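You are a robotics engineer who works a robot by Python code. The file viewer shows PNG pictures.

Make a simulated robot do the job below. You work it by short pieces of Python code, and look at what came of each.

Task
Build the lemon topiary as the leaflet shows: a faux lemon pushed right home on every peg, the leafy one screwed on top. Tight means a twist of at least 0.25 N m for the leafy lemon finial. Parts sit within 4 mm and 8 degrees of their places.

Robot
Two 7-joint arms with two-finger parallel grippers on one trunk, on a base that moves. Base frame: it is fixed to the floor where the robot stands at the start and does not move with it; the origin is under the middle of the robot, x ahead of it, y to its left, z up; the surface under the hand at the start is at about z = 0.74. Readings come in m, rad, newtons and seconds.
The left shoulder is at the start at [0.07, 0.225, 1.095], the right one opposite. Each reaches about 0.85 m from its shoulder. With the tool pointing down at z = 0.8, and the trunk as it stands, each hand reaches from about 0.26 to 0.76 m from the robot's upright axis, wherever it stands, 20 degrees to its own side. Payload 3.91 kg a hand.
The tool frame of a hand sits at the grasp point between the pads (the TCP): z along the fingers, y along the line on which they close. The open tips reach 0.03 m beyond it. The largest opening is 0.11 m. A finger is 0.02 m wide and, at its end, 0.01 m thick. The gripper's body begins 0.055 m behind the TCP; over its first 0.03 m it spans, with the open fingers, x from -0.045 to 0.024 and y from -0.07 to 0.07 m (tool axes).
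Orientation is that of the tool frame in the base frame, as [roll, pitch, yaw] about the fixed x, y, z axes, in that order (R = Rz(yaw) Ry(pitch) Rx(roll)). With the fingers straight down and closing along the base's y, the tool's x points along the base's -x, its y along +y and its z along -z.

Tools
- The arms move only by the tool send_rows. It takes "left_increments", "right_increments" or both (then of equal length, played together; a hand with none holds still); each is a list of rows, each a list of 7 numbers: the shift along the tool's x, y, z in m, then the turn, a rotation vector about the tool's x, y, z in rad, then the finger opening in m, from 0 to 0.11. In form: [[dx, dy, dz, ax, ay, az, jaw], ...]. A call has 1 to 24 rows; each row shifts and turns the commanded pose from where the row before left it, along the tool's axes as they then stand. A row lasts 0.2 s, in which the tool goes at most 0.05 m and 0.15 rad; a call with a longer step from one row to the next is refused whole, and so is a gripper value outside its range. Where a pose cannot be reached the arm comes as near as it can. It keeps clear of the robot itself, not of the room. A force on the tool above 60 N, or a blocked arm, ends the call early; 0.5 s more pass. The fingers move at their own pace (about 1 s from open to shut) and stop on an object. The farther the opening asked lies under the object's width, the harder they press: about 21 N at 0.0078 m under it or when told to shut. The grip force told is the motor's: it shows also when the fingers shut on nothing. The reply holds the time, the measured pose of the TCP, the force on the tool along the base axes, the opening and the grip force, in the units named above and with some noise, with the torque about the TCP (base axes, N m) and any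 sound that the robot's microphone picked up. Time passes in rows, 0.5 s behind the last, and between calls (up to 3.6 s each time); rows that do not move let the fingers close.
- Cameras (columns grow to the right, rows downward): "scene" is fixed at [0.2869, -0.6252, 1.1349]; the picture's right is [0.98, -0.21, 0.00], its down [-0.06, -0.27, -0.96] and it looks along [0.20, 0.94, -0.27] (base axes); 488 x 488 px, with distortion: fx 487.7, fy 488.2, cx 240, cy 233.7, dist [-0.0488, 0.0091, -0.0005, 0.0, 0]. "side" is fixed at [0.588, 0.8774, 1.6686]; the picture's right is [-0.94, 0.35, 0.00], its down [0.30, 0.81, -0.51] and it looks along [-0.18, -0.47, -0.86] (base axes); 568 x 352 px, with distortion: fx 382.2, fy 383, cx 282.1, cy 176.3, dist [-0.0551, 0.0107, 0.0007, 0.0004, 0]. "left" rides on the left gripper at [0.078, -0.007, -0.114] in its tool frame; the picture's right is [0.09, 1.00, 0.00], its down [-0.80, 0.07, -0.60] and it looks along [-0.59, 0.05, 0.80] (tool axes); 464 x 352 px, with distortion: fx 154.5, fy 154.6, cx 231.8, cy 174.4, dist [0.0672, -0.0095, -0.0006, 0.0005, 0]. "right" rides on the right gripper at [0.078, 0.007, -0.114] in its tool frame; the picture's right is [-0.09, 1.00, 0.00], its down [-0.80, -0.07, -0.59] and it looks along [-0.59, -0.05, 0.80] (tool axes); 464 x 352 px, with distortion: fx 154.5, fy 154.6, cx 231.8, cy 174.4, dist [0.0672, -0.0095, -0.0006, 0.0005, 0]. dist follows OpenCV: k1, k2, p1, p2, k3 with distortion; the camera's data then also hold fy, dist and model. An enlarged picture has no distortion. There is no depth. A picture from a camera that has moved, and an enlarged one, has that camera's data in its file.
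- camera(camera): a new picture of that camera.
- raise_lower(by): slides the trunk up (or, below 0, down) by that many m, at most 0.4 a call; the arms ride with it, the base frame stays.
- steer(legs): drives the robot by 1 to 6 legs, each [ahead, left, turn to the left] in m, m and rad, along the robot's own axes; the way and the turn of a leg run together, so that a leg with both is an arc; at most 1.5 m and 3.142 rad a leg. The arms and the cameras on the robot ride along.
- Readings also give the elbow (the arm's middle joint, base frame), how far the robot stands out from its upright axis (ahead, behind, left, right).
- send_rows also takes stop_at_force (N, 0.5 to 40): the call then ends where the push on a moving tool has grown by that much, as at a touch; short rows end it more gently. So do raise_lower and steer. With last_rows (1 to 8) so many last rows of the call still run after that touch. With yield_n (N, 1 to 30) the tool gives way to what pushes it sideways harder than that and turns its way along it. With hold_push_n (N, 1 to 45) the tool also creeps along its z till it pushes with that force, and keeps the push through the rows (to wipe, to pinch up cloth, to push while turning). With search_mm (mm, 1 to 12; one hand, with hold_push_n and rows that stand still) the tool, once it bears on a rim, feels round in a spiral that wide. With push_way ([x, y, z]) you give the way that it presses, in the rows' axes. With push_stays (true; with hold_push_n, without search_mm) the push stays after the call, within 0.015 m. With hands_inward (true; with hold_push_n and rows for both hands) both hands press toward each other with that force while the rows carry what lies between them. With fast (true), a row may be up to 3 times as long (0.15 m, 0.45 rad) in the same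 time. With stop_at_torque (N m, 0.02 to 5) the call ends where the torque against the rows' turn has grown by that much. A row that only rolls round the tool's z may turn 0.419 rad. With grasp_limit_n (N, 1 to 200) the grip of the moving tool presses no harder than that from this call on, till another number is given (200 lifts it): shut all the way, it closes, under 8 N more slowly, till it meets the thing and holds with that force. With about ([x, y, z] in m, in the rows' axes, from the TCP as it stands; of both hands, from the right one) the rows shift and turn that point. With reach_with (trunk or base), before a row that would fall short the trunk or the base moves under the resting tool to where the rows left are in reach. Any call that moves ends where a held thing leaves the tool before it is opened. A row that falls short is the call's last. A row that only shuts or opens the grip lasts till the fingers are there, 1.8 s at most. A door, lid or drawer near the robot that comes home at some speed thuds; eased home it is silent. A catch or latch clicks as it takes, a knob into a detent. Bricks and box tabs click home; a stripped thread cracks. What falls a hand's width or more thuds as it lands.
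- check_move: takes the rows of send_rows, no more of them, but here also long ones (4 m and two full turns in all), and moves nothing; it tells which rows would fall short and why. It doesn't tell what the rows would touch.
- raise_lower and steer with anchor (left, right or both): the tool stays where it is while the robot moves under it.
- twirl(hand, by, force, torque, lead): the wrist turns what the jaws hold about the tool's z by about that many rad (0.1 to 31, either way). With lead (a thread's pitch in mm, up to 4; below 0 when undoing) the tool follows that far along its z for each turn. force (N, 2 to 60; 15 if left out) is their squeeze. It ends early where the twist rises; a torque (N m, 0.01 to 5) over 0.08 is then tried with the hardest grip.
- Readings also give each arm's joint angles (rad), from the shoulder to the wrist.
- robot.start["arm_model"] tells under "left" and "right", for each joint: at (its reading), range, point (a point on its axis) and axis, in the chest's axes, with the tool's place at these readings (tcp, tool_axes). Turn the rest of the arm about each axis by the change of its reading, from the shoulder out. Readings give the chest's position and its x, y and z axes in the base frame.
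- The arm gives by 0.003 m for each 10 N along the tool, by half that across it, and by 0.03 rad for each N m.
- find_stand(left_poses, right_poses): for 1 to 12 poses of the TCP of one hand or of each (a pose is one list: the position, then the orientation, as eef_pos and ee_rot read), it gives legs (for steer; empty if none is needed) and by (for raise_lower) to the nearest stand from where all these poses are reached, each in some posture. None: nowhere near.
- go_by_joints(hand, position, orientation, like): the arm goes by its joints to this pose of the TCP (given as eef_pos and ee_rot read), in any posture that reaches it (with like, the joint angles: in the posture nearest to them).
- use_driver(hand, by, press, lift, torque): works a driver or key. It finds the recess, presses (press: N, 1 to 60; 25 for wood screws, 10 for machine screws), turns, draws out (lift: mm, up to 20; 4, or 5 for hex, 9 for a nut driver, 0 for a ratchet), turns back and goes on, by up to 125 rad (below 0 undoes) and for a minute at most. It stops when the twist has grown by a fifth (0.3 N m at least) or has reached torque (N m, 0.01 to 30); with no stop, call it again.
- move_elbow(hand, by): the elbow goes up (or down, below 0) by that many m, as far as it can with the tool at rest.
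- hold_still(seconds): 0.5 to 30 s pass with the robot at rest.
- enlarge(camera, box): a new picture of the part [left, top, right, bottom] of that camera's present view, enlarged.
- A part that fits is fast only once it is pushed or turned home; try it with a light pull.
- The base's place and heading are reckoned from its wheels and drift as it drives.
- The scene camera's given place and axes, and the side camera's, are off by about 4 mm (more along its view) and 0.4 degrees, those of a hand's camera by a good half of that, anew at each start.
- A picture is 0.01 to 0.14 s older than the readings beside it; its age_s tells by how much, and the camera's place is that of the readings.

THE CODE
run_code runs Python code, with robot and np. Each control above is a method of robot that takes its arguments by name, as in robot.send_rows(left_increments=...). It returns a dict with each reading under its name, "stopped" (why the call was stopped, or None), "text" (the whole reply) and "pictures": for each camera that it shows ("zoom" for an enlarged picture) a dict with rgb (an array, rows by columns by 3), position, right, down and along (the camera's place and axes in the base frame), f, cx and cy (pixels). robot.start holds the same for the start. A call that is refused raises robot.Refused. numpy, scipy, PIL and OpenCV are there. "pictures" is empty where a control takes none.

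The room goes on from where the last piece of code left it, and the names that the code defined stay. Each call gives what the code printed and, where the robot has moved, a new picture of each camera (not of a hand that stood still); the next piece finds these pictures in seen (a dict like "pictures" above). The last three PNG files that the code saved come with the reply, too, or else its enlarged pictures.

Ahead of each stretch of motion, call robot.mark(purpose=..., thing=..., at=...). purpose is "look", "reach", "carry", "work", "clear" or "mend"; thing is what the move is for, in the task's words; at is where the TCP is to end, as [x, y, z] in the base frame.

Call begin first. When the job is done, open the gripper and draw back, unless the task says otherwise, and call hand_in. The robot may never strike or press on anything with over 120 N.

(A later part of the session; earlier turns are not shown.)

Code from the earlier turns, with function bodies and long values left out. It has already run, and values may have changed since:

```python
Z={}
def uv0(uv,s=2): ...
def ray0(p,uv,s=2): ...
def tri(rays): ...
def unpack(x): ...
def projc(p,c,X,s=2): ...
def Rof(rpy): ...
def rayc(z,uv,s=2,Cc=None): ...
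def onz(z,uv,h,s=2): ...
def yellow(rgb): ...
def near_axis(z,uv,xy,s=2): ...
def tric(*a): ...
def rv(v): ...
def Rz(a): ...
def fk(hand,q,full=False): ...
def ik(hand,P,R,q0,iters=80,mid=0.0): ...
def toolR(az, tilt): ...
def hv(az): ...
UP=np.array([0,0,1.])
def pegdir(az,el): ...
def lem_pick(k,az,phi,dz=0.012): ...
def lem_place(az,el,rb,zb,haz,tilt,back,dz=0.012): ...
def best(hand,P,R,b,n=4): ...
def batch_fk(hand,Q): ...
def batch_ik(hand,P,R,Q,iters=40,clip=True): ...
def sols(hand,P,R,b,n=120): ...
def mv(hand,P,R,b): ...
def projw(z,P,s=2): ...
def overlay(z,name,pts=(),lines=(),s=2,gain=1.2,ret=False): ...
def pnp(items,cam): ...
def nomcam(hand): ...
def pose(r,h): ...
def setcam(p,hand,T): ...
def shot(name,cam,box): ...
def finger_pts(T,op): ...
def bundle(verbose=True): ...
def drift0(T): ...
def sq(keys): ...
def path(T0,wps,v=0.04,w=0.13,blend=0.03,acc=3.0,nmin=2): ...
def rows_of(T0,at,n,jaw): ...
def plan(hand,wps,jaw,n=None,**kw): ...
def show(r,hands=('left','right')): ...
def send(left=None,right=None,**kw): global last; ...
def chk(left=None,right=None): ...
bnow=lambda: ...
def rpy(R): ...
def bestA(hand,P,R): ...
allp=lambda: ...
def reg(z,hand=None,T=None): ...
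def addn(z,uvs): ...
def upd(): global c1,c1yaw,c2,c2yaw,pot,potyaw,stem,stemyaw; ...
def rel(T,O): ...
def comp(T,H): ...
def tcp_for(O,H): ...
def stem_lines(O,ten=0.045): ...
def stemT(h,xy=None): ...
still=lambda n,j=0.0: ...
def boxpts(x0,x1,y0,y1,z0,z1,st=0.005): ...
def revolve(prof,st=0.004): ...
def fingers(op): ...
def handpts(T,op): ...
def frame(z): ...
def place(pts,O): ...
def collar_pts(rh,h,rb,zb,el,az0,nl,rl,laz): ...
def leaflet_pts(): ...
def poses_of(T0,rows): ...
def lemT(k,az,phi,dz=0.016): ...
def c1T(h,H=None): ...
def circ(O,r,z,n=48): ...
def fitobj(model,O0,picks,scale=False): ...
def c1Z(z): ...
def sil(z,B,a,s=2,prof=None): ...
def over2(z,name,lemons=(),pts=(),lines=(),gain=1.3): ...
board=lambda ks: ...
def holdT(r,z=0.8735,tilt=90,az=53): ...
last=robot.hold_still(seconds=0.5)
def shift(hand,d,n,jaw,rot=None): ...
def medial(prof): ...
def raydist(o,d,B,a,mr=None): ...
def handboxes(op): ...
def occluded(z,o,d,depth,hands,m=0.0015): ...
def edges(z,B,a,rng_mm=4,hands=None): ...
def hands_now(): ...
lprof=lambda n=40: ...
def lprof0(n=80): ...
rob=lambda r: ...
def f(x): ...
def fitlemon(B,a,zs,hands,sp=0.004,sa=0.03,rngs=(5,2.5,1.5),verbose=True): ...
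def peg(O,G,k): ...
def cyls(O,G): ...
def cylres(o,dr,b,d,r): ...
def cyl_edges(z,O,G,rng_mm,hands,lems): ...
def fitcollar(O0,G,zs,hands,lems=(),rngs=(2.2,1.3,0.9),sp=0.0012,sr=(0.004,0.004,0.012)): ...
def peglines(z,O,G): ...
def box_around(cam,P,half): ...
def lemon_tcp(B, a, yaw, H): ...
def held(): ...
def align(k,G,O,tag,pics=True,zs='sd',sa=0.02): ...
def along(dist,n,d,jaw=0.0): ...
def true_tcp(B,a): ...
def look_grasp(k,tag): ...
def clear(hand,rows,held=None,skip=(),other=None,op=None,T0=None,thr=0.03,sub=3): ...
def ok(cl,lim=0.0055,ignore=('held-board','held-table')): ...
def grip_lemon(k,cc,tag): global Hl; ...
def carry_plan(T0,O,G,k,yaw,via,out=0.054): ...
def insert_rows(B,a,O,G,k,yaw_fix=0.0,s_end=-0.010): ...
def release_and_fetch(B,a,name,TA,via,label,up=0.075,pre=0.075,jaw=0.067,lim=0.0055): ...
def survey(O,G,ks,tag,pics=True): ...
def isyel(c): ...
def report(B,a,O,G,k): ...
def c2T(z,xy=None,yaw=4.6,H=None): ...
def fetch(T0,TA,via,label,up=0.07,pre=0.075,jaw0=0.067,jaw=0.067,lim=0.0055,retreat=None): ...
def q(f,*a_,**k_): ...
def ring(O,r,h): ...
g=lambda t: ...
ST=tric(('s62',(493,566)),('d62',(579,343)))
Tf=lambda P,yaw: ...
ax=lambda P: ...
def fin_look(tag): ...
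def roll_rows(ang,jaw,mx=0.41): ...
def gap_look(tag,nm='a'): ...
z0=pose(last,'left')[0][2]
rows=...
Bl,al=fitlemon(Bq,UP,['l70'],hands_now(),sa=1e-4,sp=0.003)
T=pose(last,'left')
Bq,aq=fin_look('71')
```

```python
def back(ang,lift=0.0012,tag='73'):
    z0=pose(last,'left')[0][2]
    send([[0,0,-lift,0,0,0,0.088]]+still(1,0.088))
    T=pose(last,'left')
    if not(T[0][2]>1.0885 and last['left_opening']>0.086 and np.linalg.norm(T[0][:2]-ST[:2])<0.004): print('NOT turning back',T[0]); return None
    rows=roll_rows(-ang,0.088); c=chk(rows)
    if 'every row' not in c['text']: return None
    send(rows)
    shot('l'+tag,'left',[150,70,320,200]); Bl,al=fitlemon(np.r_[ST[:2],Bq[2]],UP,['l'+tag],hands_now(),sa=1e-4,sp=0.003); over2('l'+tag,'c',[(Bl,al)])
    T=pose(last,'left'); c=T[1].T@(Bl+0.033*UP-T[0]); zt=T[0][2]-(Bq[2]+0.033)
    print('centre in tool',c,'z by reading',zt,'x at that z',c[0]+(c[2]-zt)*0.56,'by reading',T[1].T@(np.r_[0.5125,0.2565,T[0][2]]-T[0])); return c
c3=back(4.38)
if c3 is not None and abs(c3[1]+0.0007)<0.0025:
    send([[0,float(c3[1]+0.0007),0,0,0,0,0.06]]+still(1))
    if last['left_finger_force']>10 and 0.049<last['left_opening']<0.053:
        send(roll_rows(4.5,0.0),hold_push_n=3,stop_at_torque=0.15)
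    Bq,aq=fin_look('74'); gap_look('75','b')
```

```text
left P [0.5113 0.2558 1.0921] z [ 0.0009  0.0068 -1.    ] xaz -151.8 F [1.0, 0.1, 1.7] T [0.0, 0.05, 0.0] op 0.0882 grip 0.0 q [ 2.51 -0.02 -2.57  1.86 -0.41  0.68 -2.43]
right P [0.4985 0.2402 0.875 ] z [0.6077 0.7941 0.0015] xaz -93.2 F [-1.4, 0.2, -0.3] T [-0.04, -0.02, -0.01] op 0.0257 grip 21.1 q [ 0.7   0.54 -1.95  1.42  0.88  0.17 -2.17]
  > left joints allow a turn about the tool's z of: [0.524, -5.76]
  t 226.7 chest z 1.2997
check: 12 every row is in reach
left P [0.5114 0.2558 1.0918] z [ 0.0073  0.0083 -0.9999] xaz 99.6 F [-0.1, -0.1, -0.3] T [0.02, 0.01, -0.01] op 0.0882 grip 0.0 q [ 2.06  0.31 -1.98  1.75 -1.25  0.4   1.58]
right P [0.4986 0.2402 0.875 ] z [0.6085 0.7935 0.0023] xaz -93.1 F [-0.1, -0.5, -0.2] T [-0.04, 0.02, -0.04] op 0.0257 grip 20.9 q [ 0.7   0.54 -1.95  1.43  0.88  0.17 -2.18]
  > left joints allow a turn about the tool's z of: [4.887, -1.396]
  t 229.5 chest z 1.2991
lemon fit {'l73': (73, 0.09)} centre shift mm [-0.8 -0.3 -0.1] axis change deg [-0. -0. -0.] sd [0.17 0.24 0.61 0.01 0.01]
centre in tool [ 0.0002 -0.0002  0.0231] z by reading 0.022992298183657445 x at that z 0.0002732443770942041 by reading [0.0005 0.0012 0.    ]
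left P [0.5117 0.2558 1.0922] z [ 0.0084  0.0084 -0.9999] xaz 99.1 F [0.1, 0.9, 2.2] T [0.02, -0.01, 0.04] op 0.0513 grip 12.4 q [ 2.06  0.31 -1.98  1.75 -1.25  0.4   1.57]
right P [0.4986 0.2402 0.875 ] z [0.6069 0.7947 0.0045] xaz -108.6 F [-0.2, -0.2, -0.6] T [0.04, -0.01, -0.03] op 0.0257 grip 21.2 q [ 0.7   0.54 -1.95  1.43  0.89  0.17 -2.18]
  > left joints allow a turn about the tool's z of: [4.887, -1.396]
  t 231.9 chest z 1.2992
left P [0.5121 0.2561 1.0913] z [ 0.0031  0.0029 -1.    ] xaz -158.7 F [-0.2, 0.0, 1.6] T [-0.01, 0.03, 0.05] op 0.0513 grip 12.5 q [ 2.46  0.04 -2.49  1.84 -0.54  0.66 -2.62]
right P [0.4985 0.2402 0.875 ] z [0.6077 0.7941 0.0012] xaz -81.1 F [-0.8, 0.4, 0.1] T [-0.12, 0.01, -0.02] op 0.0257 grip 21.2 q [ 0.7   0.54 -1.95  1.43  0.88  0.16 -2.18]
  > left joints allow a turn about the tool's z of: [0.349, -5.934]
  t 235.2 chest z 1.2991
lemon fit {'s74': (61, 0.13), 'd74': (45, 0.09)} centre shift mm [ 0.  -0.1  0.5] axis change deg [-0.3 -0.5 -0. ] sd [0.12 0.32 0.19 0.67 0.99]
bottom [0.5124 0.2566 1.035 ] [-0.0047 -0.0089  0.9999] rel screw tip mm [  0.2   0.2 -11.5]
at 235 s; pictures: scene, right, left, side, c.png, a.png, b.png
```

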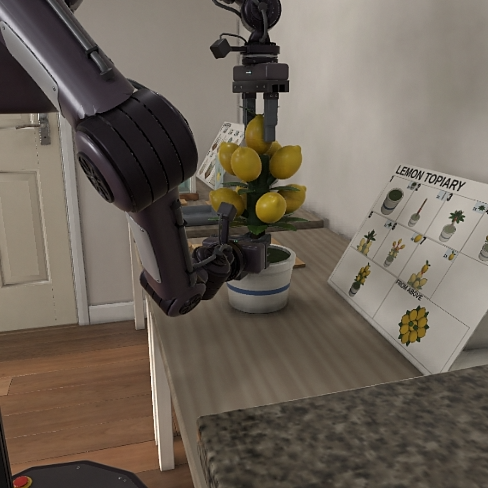

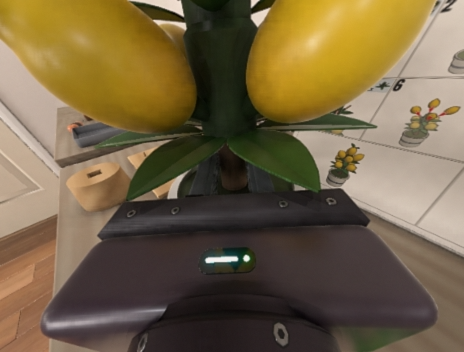

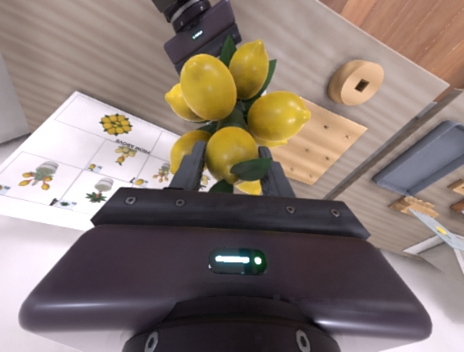

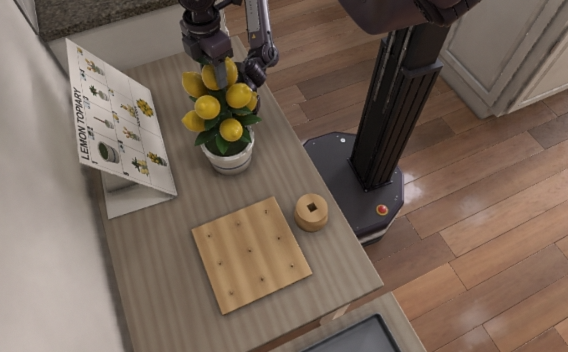

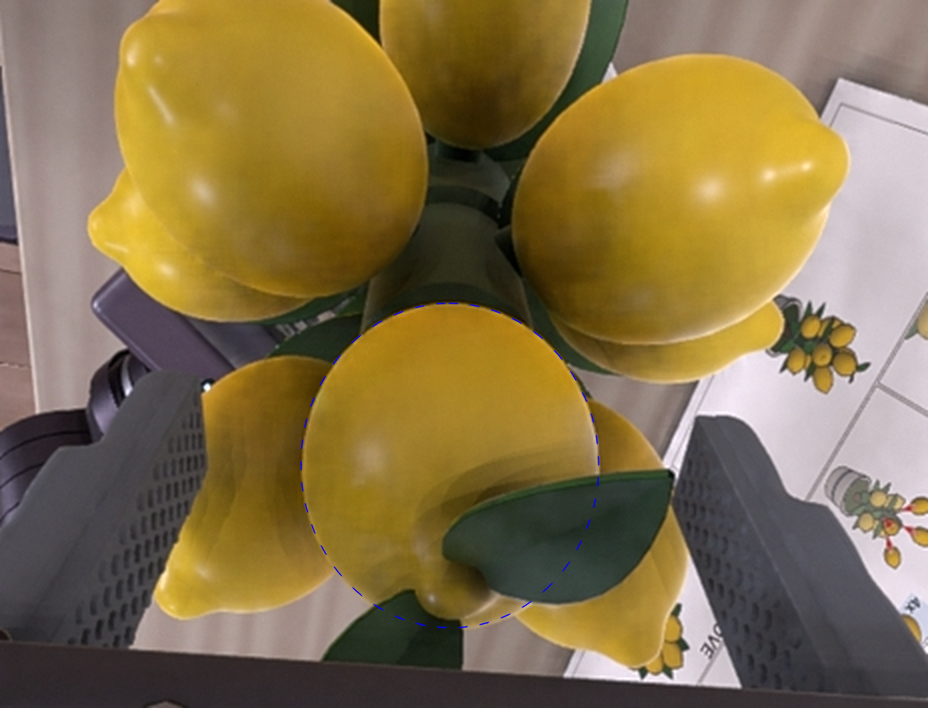

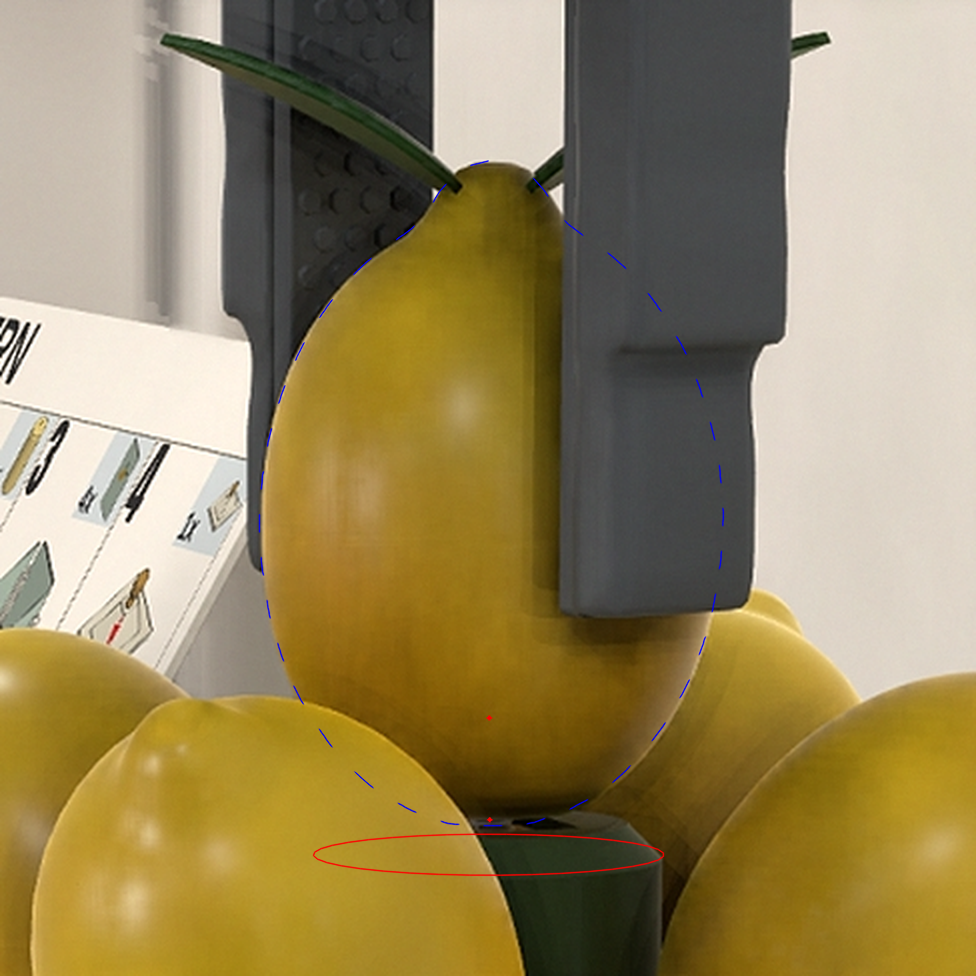

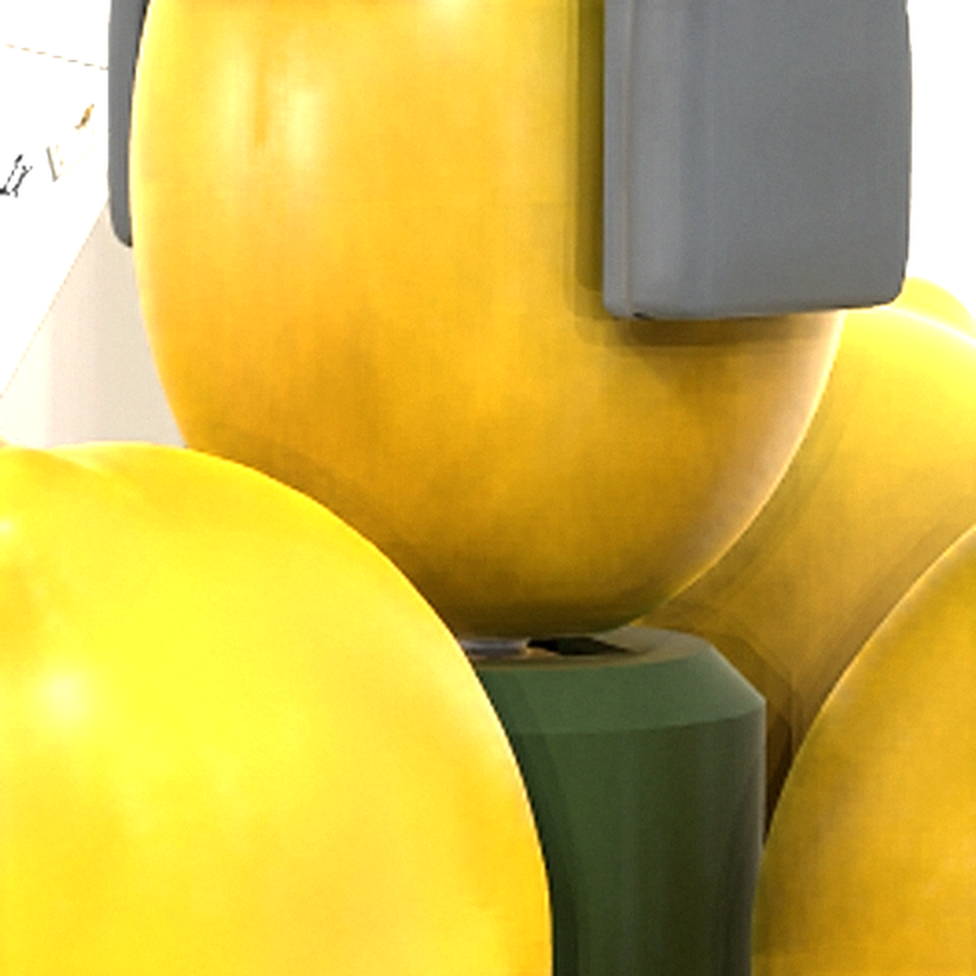

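```python
c4=back(5.72,tag='76')
if c4 is not None and abs(c4[1]+0.0007)<0.0025:
    send([[0,float(c4[1]+0.0007),0,0,0,0,0.06]]+still(1))
    if last['left_finger_force']>10 and 0.049<last['left_opening']<0.053:
        send(roll_rows(5.72,0.0,mx=0.29),hold_push_n=3,stop_at_torque=0.13)
    Bq,aq=fin_look('77'); gap_look('78','b')
```

```text
left P [0.5113 0.2559 1.0917] z [ 0.0013  0.0022 -1.    ] xaz -158.7 F [0.0, 0.1, -0.7] T [0.01, -0.01, 0.01] op 0.088 grip 0.0 q [ 2.46  0.04 -2.49  1.85 -0.55  0.66 -2.62]
right P [0.4985 0.2402 0.875 ] z [0.6069 0.7947 0.0018] xaz -78.3 F [-0.6, 0.5, -0.3] T [-0.07, 0.02, 0.01] op 0.0257 grip 21.0 q [ 0.7   0.54 -1.95  1.43  0.88  0.16 -2.18]
  > left joints allow a turn about the tool's z of: [0.349, -5.934]
  t 236.0 chest z 1.2991
check: 15 every row is in reach
left P [0.512 0.257 1.092] z [ 0.0038  0.0091 -1.    ] xaz 169.3 F [-0.1, -0.6, -0.9] T [0.04, -0.03, -0.02] op 0.0884 grip 0.0 q [ 2.04  0.32 -1.95  1.74 -1.28  0.39  2.78]
right P [0.4986 0.2402 0.875 ] z [ 0.6061  0.7954 -0.0002] xaz 91.1 F [-1.0, 0.0, 0.4] T [-0.04, 0.03, -0.02] op 0.0257 grip 21.0 q [ 0.7   0.54 -1.95  1.43  0.88  0.17 -2.18]
  > left joints allow a turn about the tool's z of: [6.109, -0.175]
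  t 239.3 chest z 1.3002
lemon fit {'l76': (82, 0.12)} centre shift mm [ 0.8 -0.7 -4.6] axis change deg [-0.  0. -0.] sd [0.26 0.17 0.64 0.01 0.01]
centre in tool [-0.0011 -0.0014  0.0286] z by reading 0.024015569268549086 x at that z 0.0014483231470316666 by reading [-0.0006 -0.0004 -0.    ]
left P [0.5123 0.2552 1.0923] z [ 0.0015  0.0024 -1.    ] xaz 169.4 F [0.3, -0.4, -0.4] T [-0.07, 0.0, 0.0] op 0.0512 grip 12.3 q [ 2.03  0.32 -1.95  1.75 -1.28  0.39  2.78]
right P [0.4986 0.2402 0.8751] z [0.6093 0.7929 0.0006] xaz -90.6 F [0.0, -1.9, 0.0] T [-0.07, 0.0, -0.01] op 0.0257 grip 21.3 q [ 0.7   0.54 -1.95  1.43  0.88  0.16 -2.18]
  > left joints allow a turn about the tool's z of: [6.109, -0.175]
  t 241.6 chest z 1.3002
left P [0.5114 0.2548 1.0904] z [ 0.0002  0.005  -1.    ] xaz -158.6 F [-0.4, 1.3, 4.7] T [0.08, 0.0, 0.01] op 0.0512 grip 12.3 q [ 2.52 -0.04 -2.58  1.85 -0.39  0.68 -2.54]
right P [0.4985 0.2401 0.875 ] z [0.6061 0.7953 0.0033] xaz -81.6 F [-0.3, -0.6, -0.1] T [0.0, 0.05, -0.04] op 0.0257 grip 20.8 q [ 0.7   0.54 -1.95  1.42  0.88  0.17 -2.17]
  > left joints allow a turn about the tool's z of: [0.349, -5.934]
  t 246.2 chest z 1.3003
lemon fit {'s77': (57, 0.15), 'd77': (45, 0.08)} centre shift mm [ 0.3 -0.6  0.5] axis change deg [-0.  -0.3 -0. ] sd [0.12 0.33 0.21 0.7  1.02]
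bottom [0.5125 0.256  1.0341] [-0.0003 -0.0057  1.    ] rel screw tip mm [  0.3  -0.4 -12.4]
at 246 s; pictures: scene, side, c.png, a.png, b.png
```

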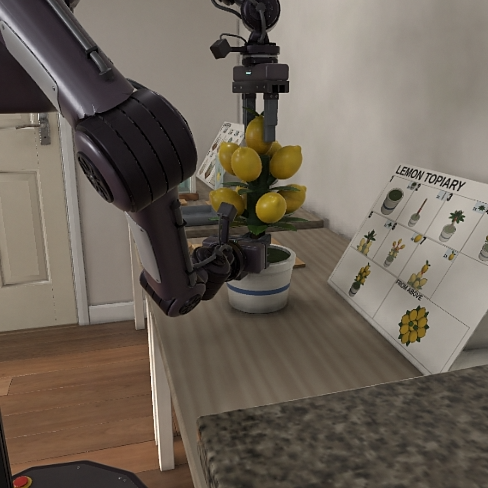

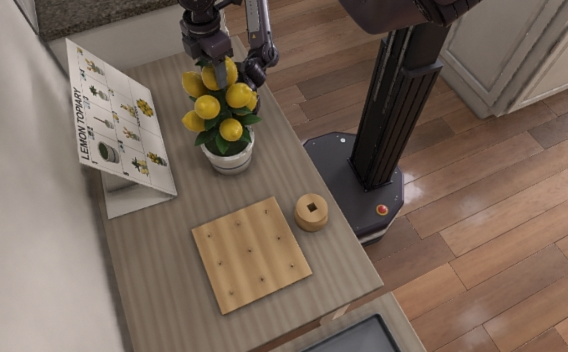

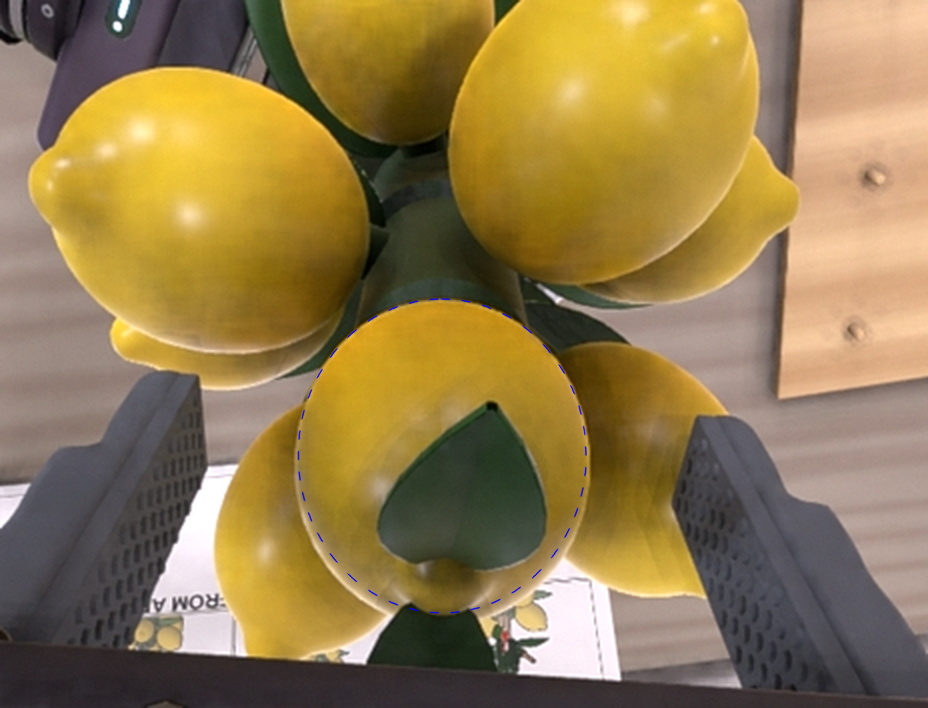

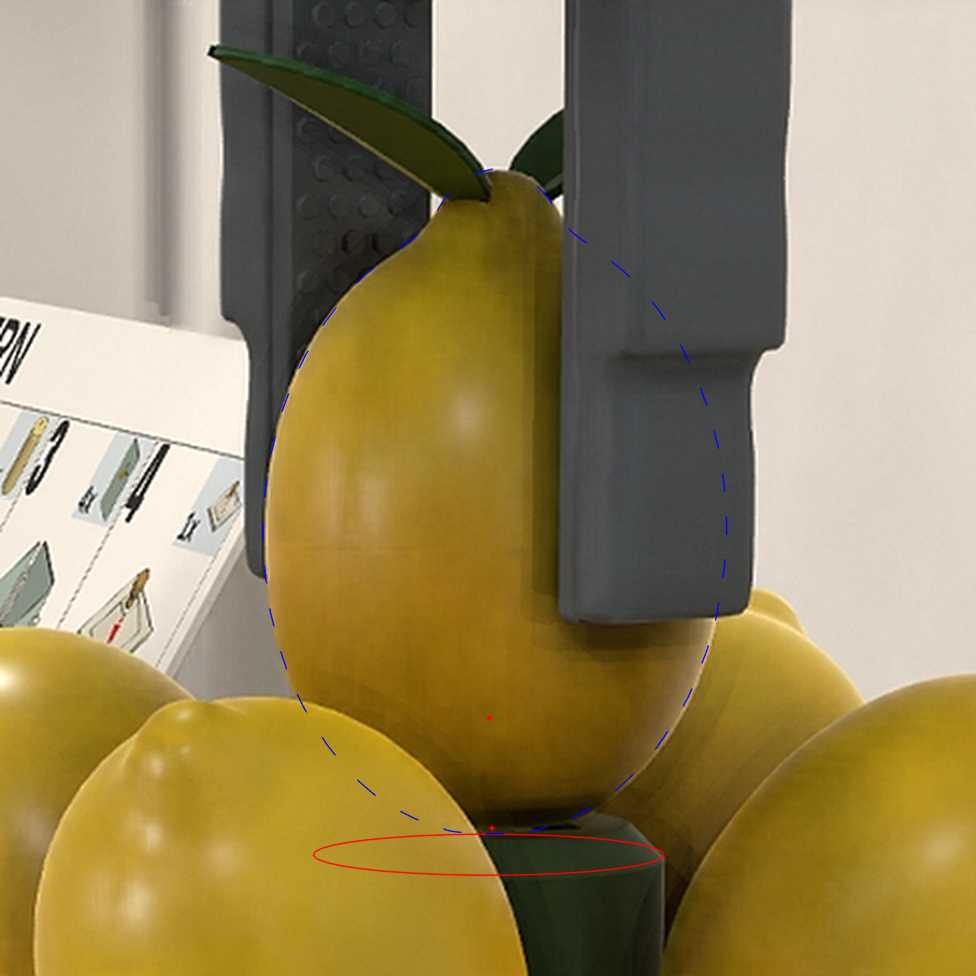

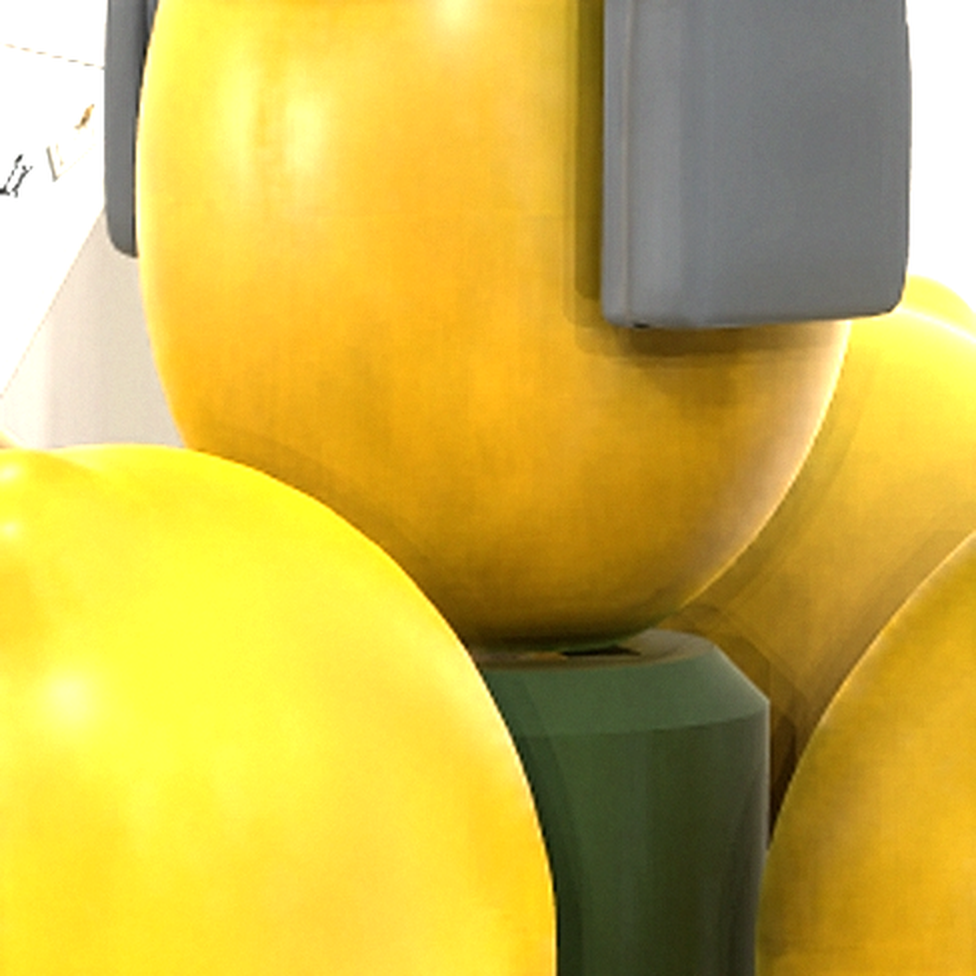

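```python
c5=back(5.72,tag='79')
if c5 is not None and abs(c5[1]+0.0007)<0.0025:
    send([[0,float(c5[1]+0.0007)*0.7,0,0,0,0,0.06]]+still(1))
    if last['left_finger_force']>10 and 0.049<last['left_opening']<0.053:
        send(roll_rows(5.0,0.0,mx=0.22),hold_push_n=3,stop_at_torque=0.13)
        print(last['text'][-300:])
    Bq,aq=fin_look('80'); gap_look('81','b')
```

```text
left P [0.5105 0.2553 1.0917] z [-0.0017  0.0043 -1.    ] xaz -158.7 F [0.3, 1.1, -0.3] T [0.01, 0.01, 0.0] op 0.088 grip 0.0 q [ 2.51 -0.02 -2.56  1.85 -0.43  0.68 -2.56]
right P [0.4986 0.2401 0.875 ] z [0.6101 0.7923 0.0013] xaz -83.9 F [-0.3, 0.3, -0.5] T [-0.08, 0.01, 0.04] op 0.0257 grip 21.0 q [ 0.7   0.54 -1.95  1.43  0.88  0.17 -2.17]
  > left joints allow a turn about the tool's z of: [0.349, -5.934]
  t 247.1 chest z 1.3001
check: 15 every row is in reach
left P [0.5116 0.2546 1.0914] z [ 0.0024  0.0073 -1.    ] xaz 169.3 F [-0.3, -0.1, 0.1] T [0.01, -0.02, -0.01] op 0.088 grip 0.1 q [ 2.01  0.32 -1.92  1.74 -1.3   0.37  2.77]
right P [0.4986 0.2402 0.875 ] z [0.6069 0.7947 0.0006] xaz -90.4 F [-0.5, -0.4, 0.2] T [-0.02, 0.04, 0.01] op 0.0257 grip 21.3 q [ 0.7   0.54 -1.95  1.43  0.88  0.17 -2.18]
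  > left joints allow a turn about the tool's z of: [6.109, -0.175]
  t 250.5 chest z 1.3002
lemon fit {'l79': (69, 0.12)} centre shift mm [ 0.5 -2.4 -3.1] axis change deg [-0. -0. -0.] sd [0.28 0.18 0.71 0.01 0.01]
centre in tool [-0.0012 -0.0006  0.0274] z by reading 0.024290234552647005 x at that z 0.0005585006402880799 by reading [-0.0005  0.002   0.    ]
left P [0.51   0.2544 1.0914] z [ 0.0105  0.0067 -0.9999] xaz 169.0 F [0.8, 0.4, 0.0] T [0.02, 0.06, 0.01] op 0.0514 grip 12.5 q [ 2.01  0.32 -1.92  1.75 -1.3   0.36  2.77]
right P [0.4985 0.2402 0.875 ] z [0.6077 0.7941 0.0048] xaz -129.8 F [-0.5, -1.1, 0.2] T [-0.05, -0.08, 0.04] op 0.0257 grip 21.8 q [ 0.7   0.54 -1.95  1.42  0.89  0.17 -2.18]
  > left joints allow a turn about the tool's z of: [6.109, -0.175]
  t 252.7 chest z 1.3001
STOPPED: stopped in row 19 (left hand): the torque grew by the amount asked; the commanded pose is now the measured one
left P [0.5112 0.256  1.0898] z [-0.0037  0.0034 -1.    ] xaz -49.6 F [-0.9, 1.3, -0.6] T [0.02, -0.01, -0.13] op 0.0514 grip 12.3 q [ 2.31  0.17 -2.3   1.81 -0.86  0.58 -0.86]
right P [0.4984 0.2402 0.8751] z [0.6077 0.7941 0.0033] xaz -97.3 F [0.9, 0.2, -0.5] T [-0.01, -0.02, 0.09] op 0.0257 grip 21.0 q [ 0.7   0.54 -1.95  1.43  0.88  0.17 -2.18]
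  > left joints allow a turn about the tool's z of: [2.269, -4.014]
  > stopped in row 19 (left hand): the torque grew by the amount asked; the commanded pose is now the measured one
  t 257.1 chest z 1.3001
.0508, 0.2068, -0.001]
stands out: [0.544, 0.265, 0.329, 0.443]
chest position: [0.0542, 0.2073, 1.3001]
chest axes: [[1.0, 0.0041, -0.0041], [-0.0041, 1.0, 0.0003], [0.0041, -0.0003, 1.0]]
stopped in row 19 (left hand): the torque grew by the amount asked; the commanded pose is now the measured one
lemon fit {'s80': (56, 0.14), 'd80': (47, 0.05)} centre shift mm [-0.4 -0.   0.6] axis change deg [ 0.4 -0.7 -0. ] sd [0.11 0.27 0.21 0.55 0.56]
bottom [0.5116 0.2568 1.0336] [ 0.0077 -0.0126  0.9999] rel screw tip mm [ -0.6   0.4 -12.9]
at 257 s; pictures: scene, right, left, side, c.png, a.png, b.png
```

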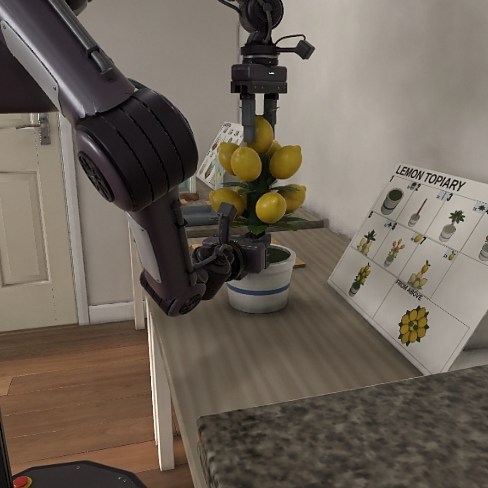

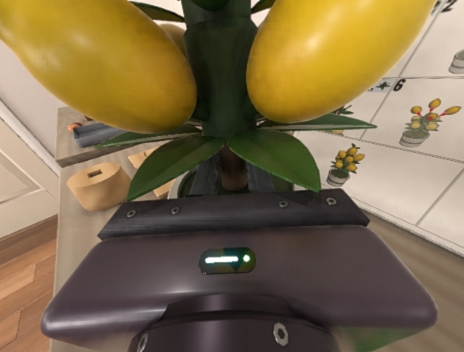

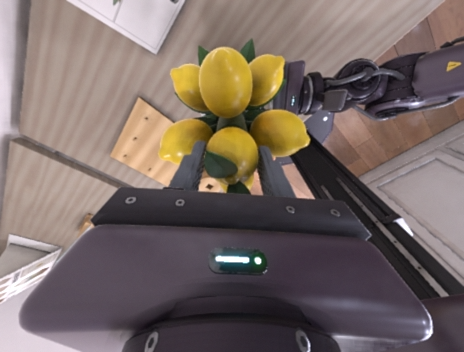

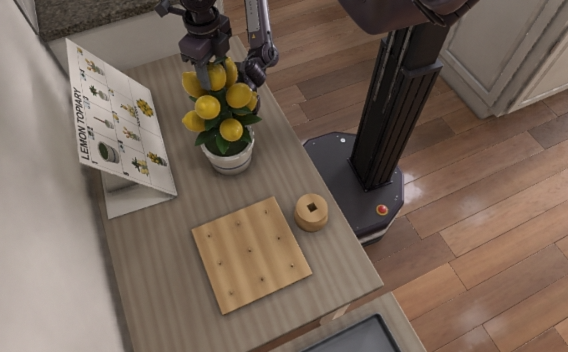

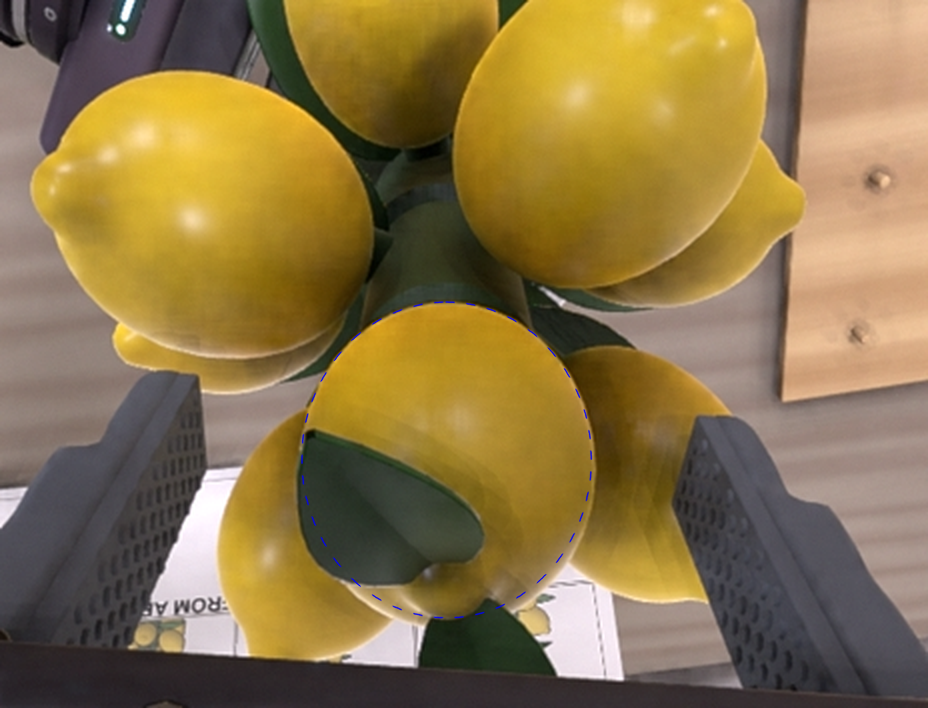

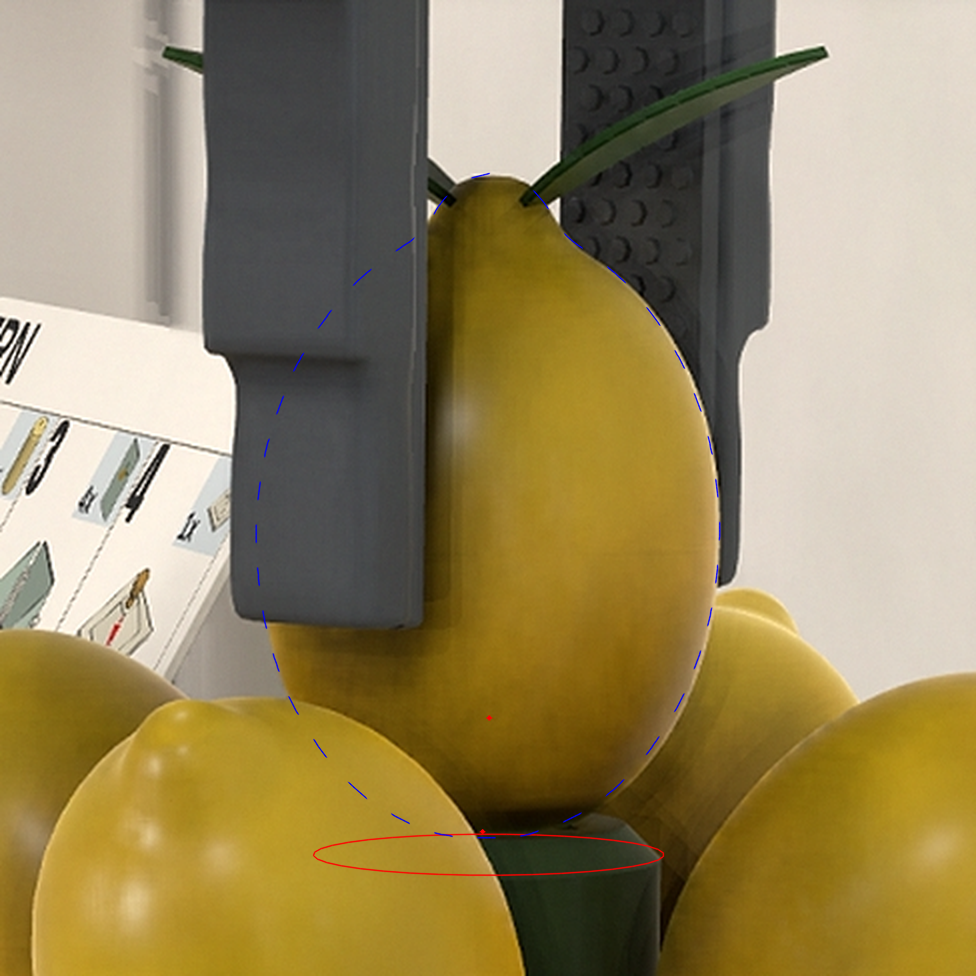

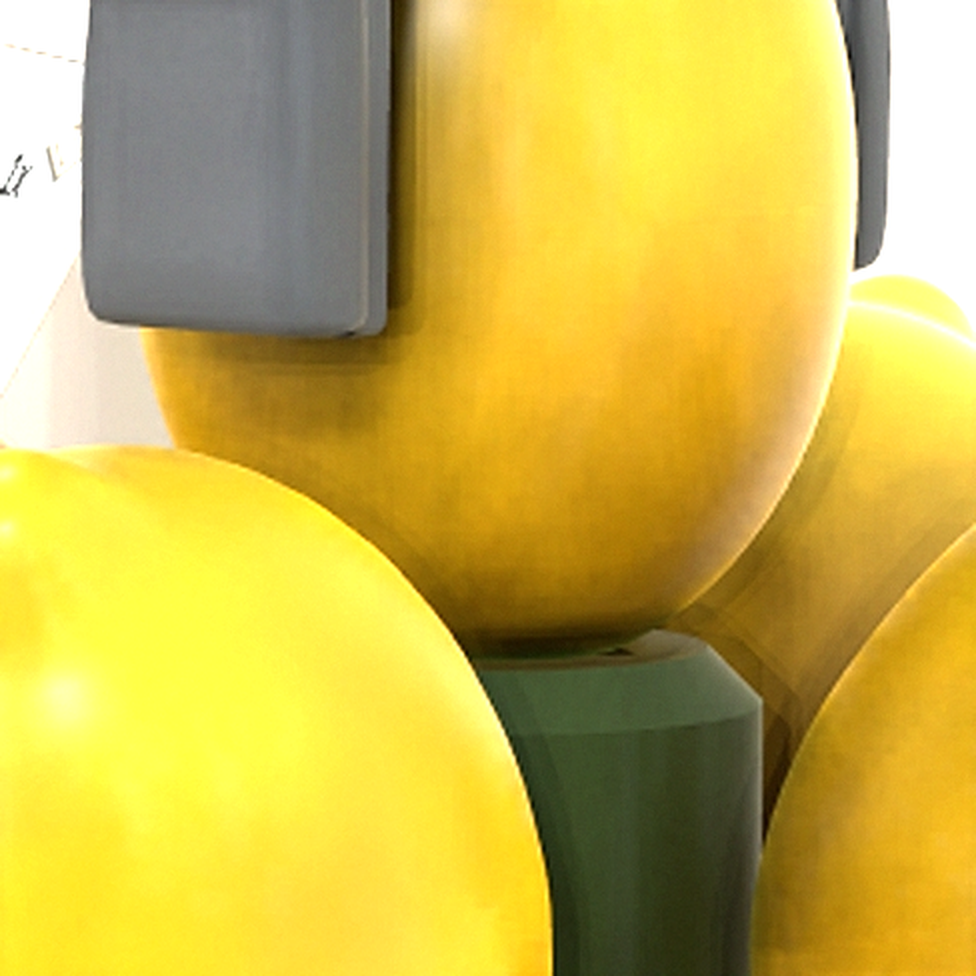

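```python
import time
def tz(): return last['left_wrist_torque'][2],last['right_wrist_torque'][2]
q_=q
q_(send,still(2),grasp_limit_n=200); print('grip',last['left_finger_force'],tz(),last['left_wrist_force'])
tot=0; hist=[(0,tz()[0])]
for i in range(6):
    t=hist[-1][1]
    if t>=0.33 or last['stopped']: break
    k=8.0 if len(hist)<2 else max(1.5,(hist[-1][1]-hist[-2][1])/(hist[-1][0]-hist[-2][0]))
    st=float(np.clip((0.37-t)/k,0.012,0.07)); n=max(1,int(np.ceil(st/0.02)))
    q_(send,[[0,0,0,0,0,st/n,0.0]]*n+still(3)); tot+=st; hist.append((tot,tz()[0]))
    R=pose(last,'left')[1]; print(round(tot,3),tz(),last['left_wrist_force'],round(np.degrees(np.arctan2(R[1,0],R[0,0])),1),last['stopped'],[k_ for k_ in last if 'sound' in k_ or 'mean' in k_])
print(last['text'])
shot('l82','left',[150,70,320,200]); overlay('l82','c',gain=1.2)
Bq,aq=fin_look('83')
```

```text
grip 21.2 (-0.07, 0.07) [-0.8, -0.7, 2.1]
0.055 (0.09, -0.09) [0.2, 0.7, -0.8] -52.1 None ['left_mean force', 'right_mean force']
0.125 (0.15, -0.14) [1.1, -0.3, 0.7] -56.0 None ['left_mean force', 'right_mean force']
0.195 (0.22, -0.2) [0.1, -0.2, 1.1] -60.0 None ['left_mean force', 'right_mean force']
0.265 (0.24, -0.27) [0.0, 0.3, -0.2] -64.0 None ['left_mean force', 'right_mean force']
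0.335 (0.3, -0.32) [0.8, 0.3, -0.8] -67.7 None ['left_mean force', 'right_mean force']
0.382 (0.26, -0.22) [-0.1, -0.4, 0.6] -70.2 None ['left_mean force', 'right_mean force']
clock: 266.6
left_eef_pos: [0.5126, 0.2557, 1.0908]
left_ee_rot: [3.141, 0.002, -1.226]
left_wrist_force: [-0.1, -0.4, 0.6]
left_mean force: [-0.27, 0.08, 0.16]
left_wrist_torque: [0.04, -0.03, 0.26]
left_opening: 0.0513
left_finger_force: 20.4
left_joint angles: [2.299, 0.182, -2.283, 1.805, -0.876, 0.574, -1.236]
left_elbow: [0.3497, 0.4734, 1.4891]
right_eef_pos: [0.4986, 0.2401, 0.8751]
right_ee_rot: [-0.569, -1.57, -1.667]
right_wrist_force: [0.3, -0.2, 0.7]
right_mean force: [-0.07, 0.39, 0.02]
right_wrist_torque: [-0.01, 0.09, -0.22]
right_opening: 0.0257
right_finger_force: 20.6
right_joint angles: [0.696, 0.541, -1.95, 1.431, 0.89, 0.154, -2.183]
right_elbow: [0.2854, -0.1537, 1.0905]
left joints allow a turn about the tool's z of: [1.92, -4.363]
trunk travel left (down, up): [-0.795, 0.145]
robot x, y, heading: [0.0508, 0.2068, -0.001]
stands out: [0.525, 0.265, 0.332, 0.442]
chest position: [0.0539, 0.2059, 1.2988]
chest axes: [[1.0, 0.004, -0.004], [-0.004, 1.0, 0.0003], [0.004, -0.0003, 1.0]]
lemon fit {'s83': (65, 0.13), 'd83': (45, 0.06)} centre shift mm [ 0.4  0.1 -0.4] axis change deg [ 0.5 -0.3 -0. ] sd [0.11 0.27 0.18 0.52 1.01]
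bottom [0.5123 0.2567 1.0335] [ 0.0092 -0.006   0.9999] rel screw tip mm [  0.1   0.3 -13. ]
at 267 s; pictures: scene, left, side, c.png, a.png, b.png
```

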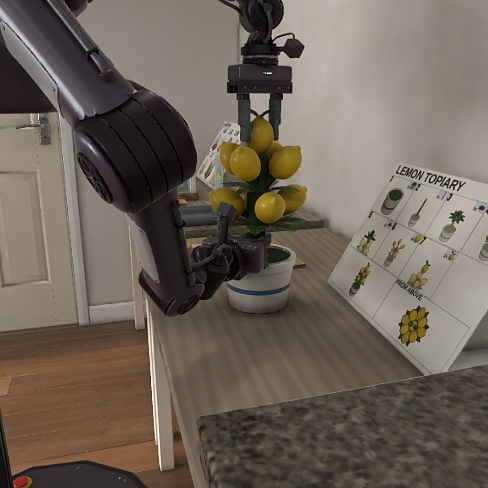

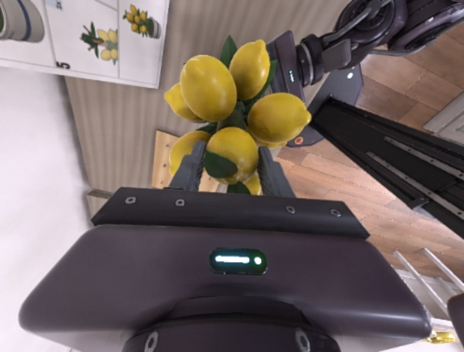

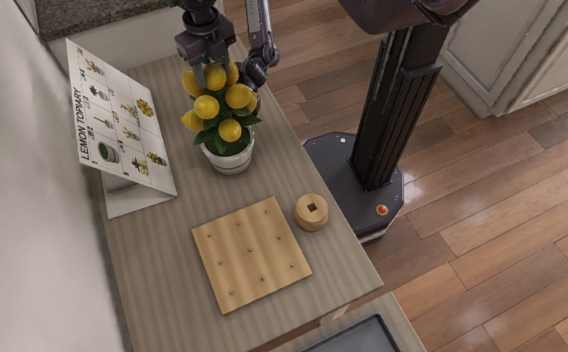

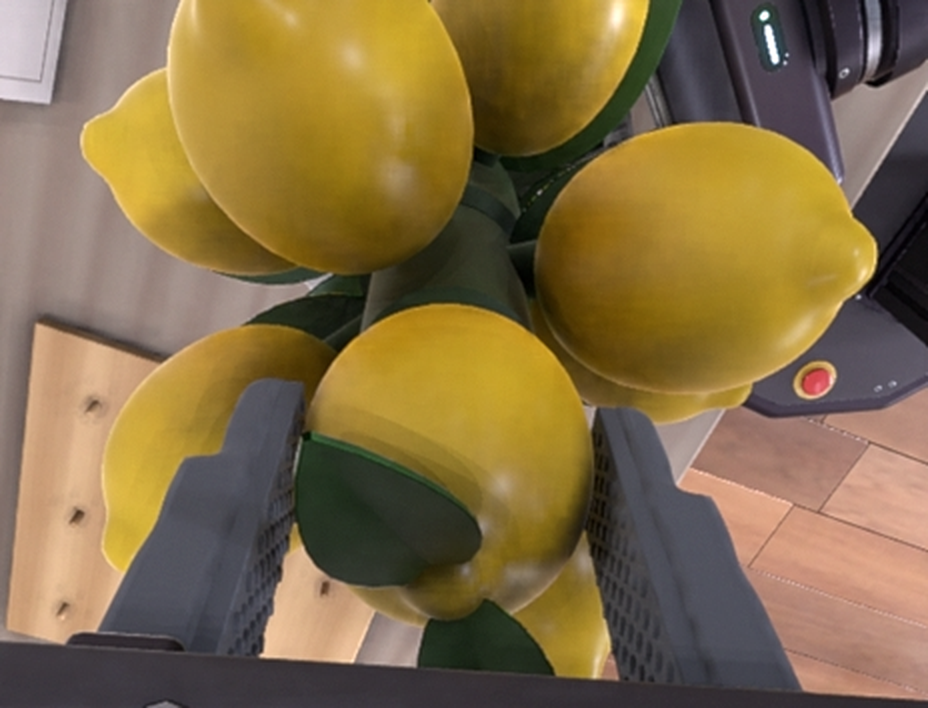

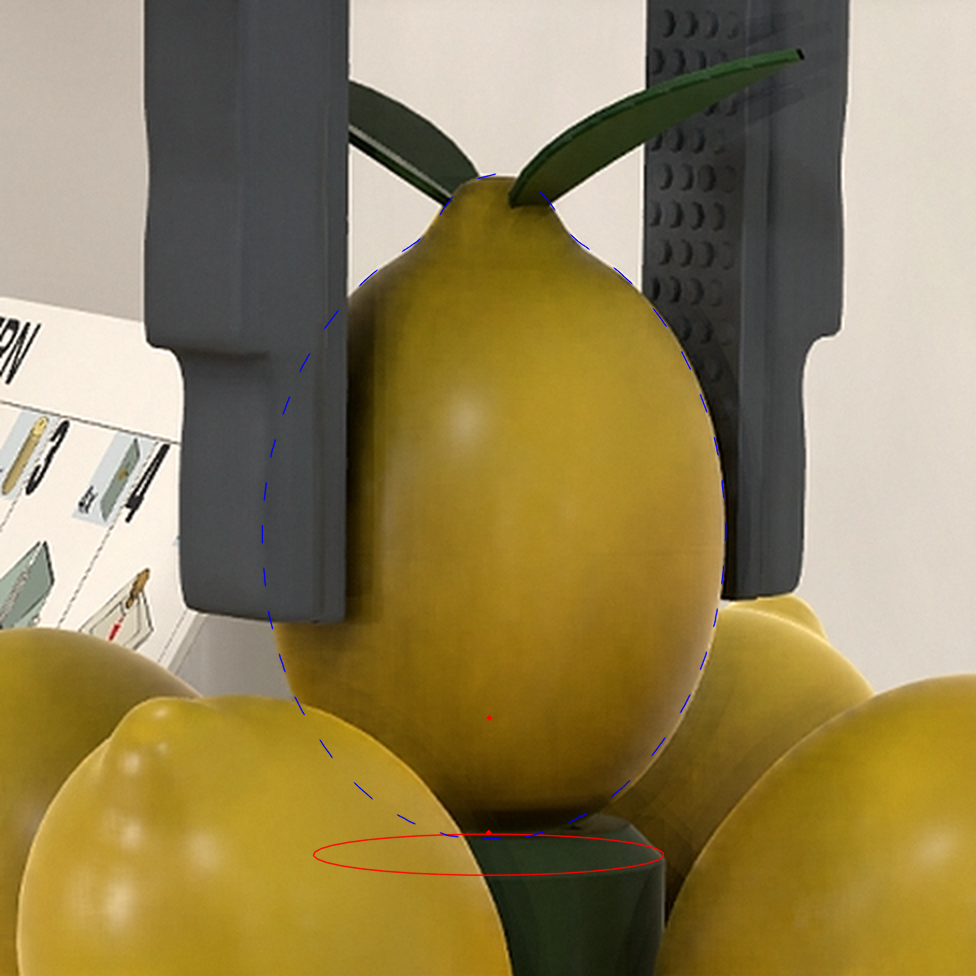

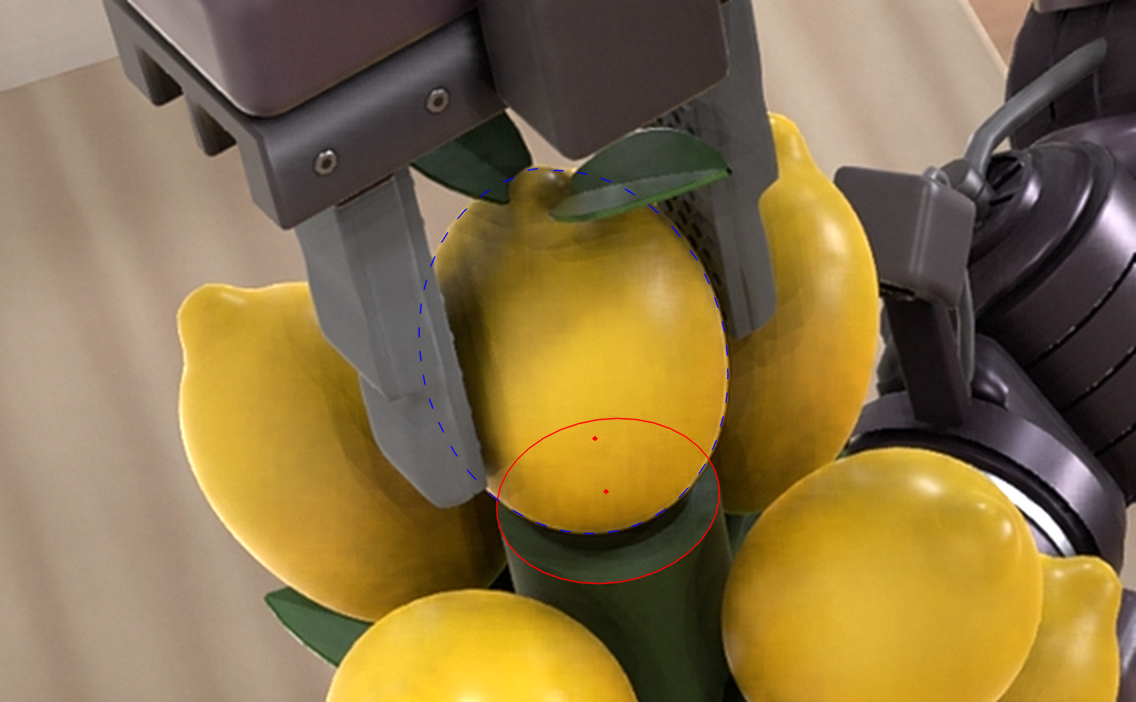

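```python
r=robot.camera(camera='right'); print(r.keys()); print(r['text'][:400])
v=[]
for i in range(12):
    r=robot.camera(camera='right')
    if 'left_wrist_torque' in r: v.append((r['left_wrist_torque'][2],r['right_wrist_torque'][2]))
print(v)
print([k for k in Z if k[0] in 'rds'][-40:], [k for k in Z if k[0]=='r'])
shot('r84','right',[150,110,320,210]); overlay('r84','a',gain=1.8)
shot('s84','scene',box_around('scene',np.array([0.512,0.256,0.84]),0.12)); overlay('s84','b',gain=1.5)
shot('d84','side',box_around('side',np.array([0.512,0.256,0.86]),0.11)); overlay('d84','c',gain=1.3)
```

```text
dict_keys(['stopped', 'text', 'taken', 'pictures'])
taken
[]
['s53', 'd53', 's54', 'd54', 's56', 'd56', 'df1', 's58', 'd58', 's59', 'd59', 'df2', 'sf2', 's61', 'd61', 's62', 'd62', 's64', 'd64', 's66', 'd66', 's67', 's68', 'd68', 's69', 's70', 's71', 'd71', 's72', 's74', 'd74', 's75', 's77', 'd77', 's78', 's80', 'd80', 's81', 's83', 'd83'] ['r_c1', 'r_pot', 'r_tray', 'r_cnt', 'r2_a', 'r2_b', 'r3_a', 'r3_b', 'r5', 'r6', 'r7', 'r10', 'r12', 'r14', 'r15', 'r17', 'r28', 'r29', 'r32']
at 267 s; pictures: a.png, b.png, c.png
```

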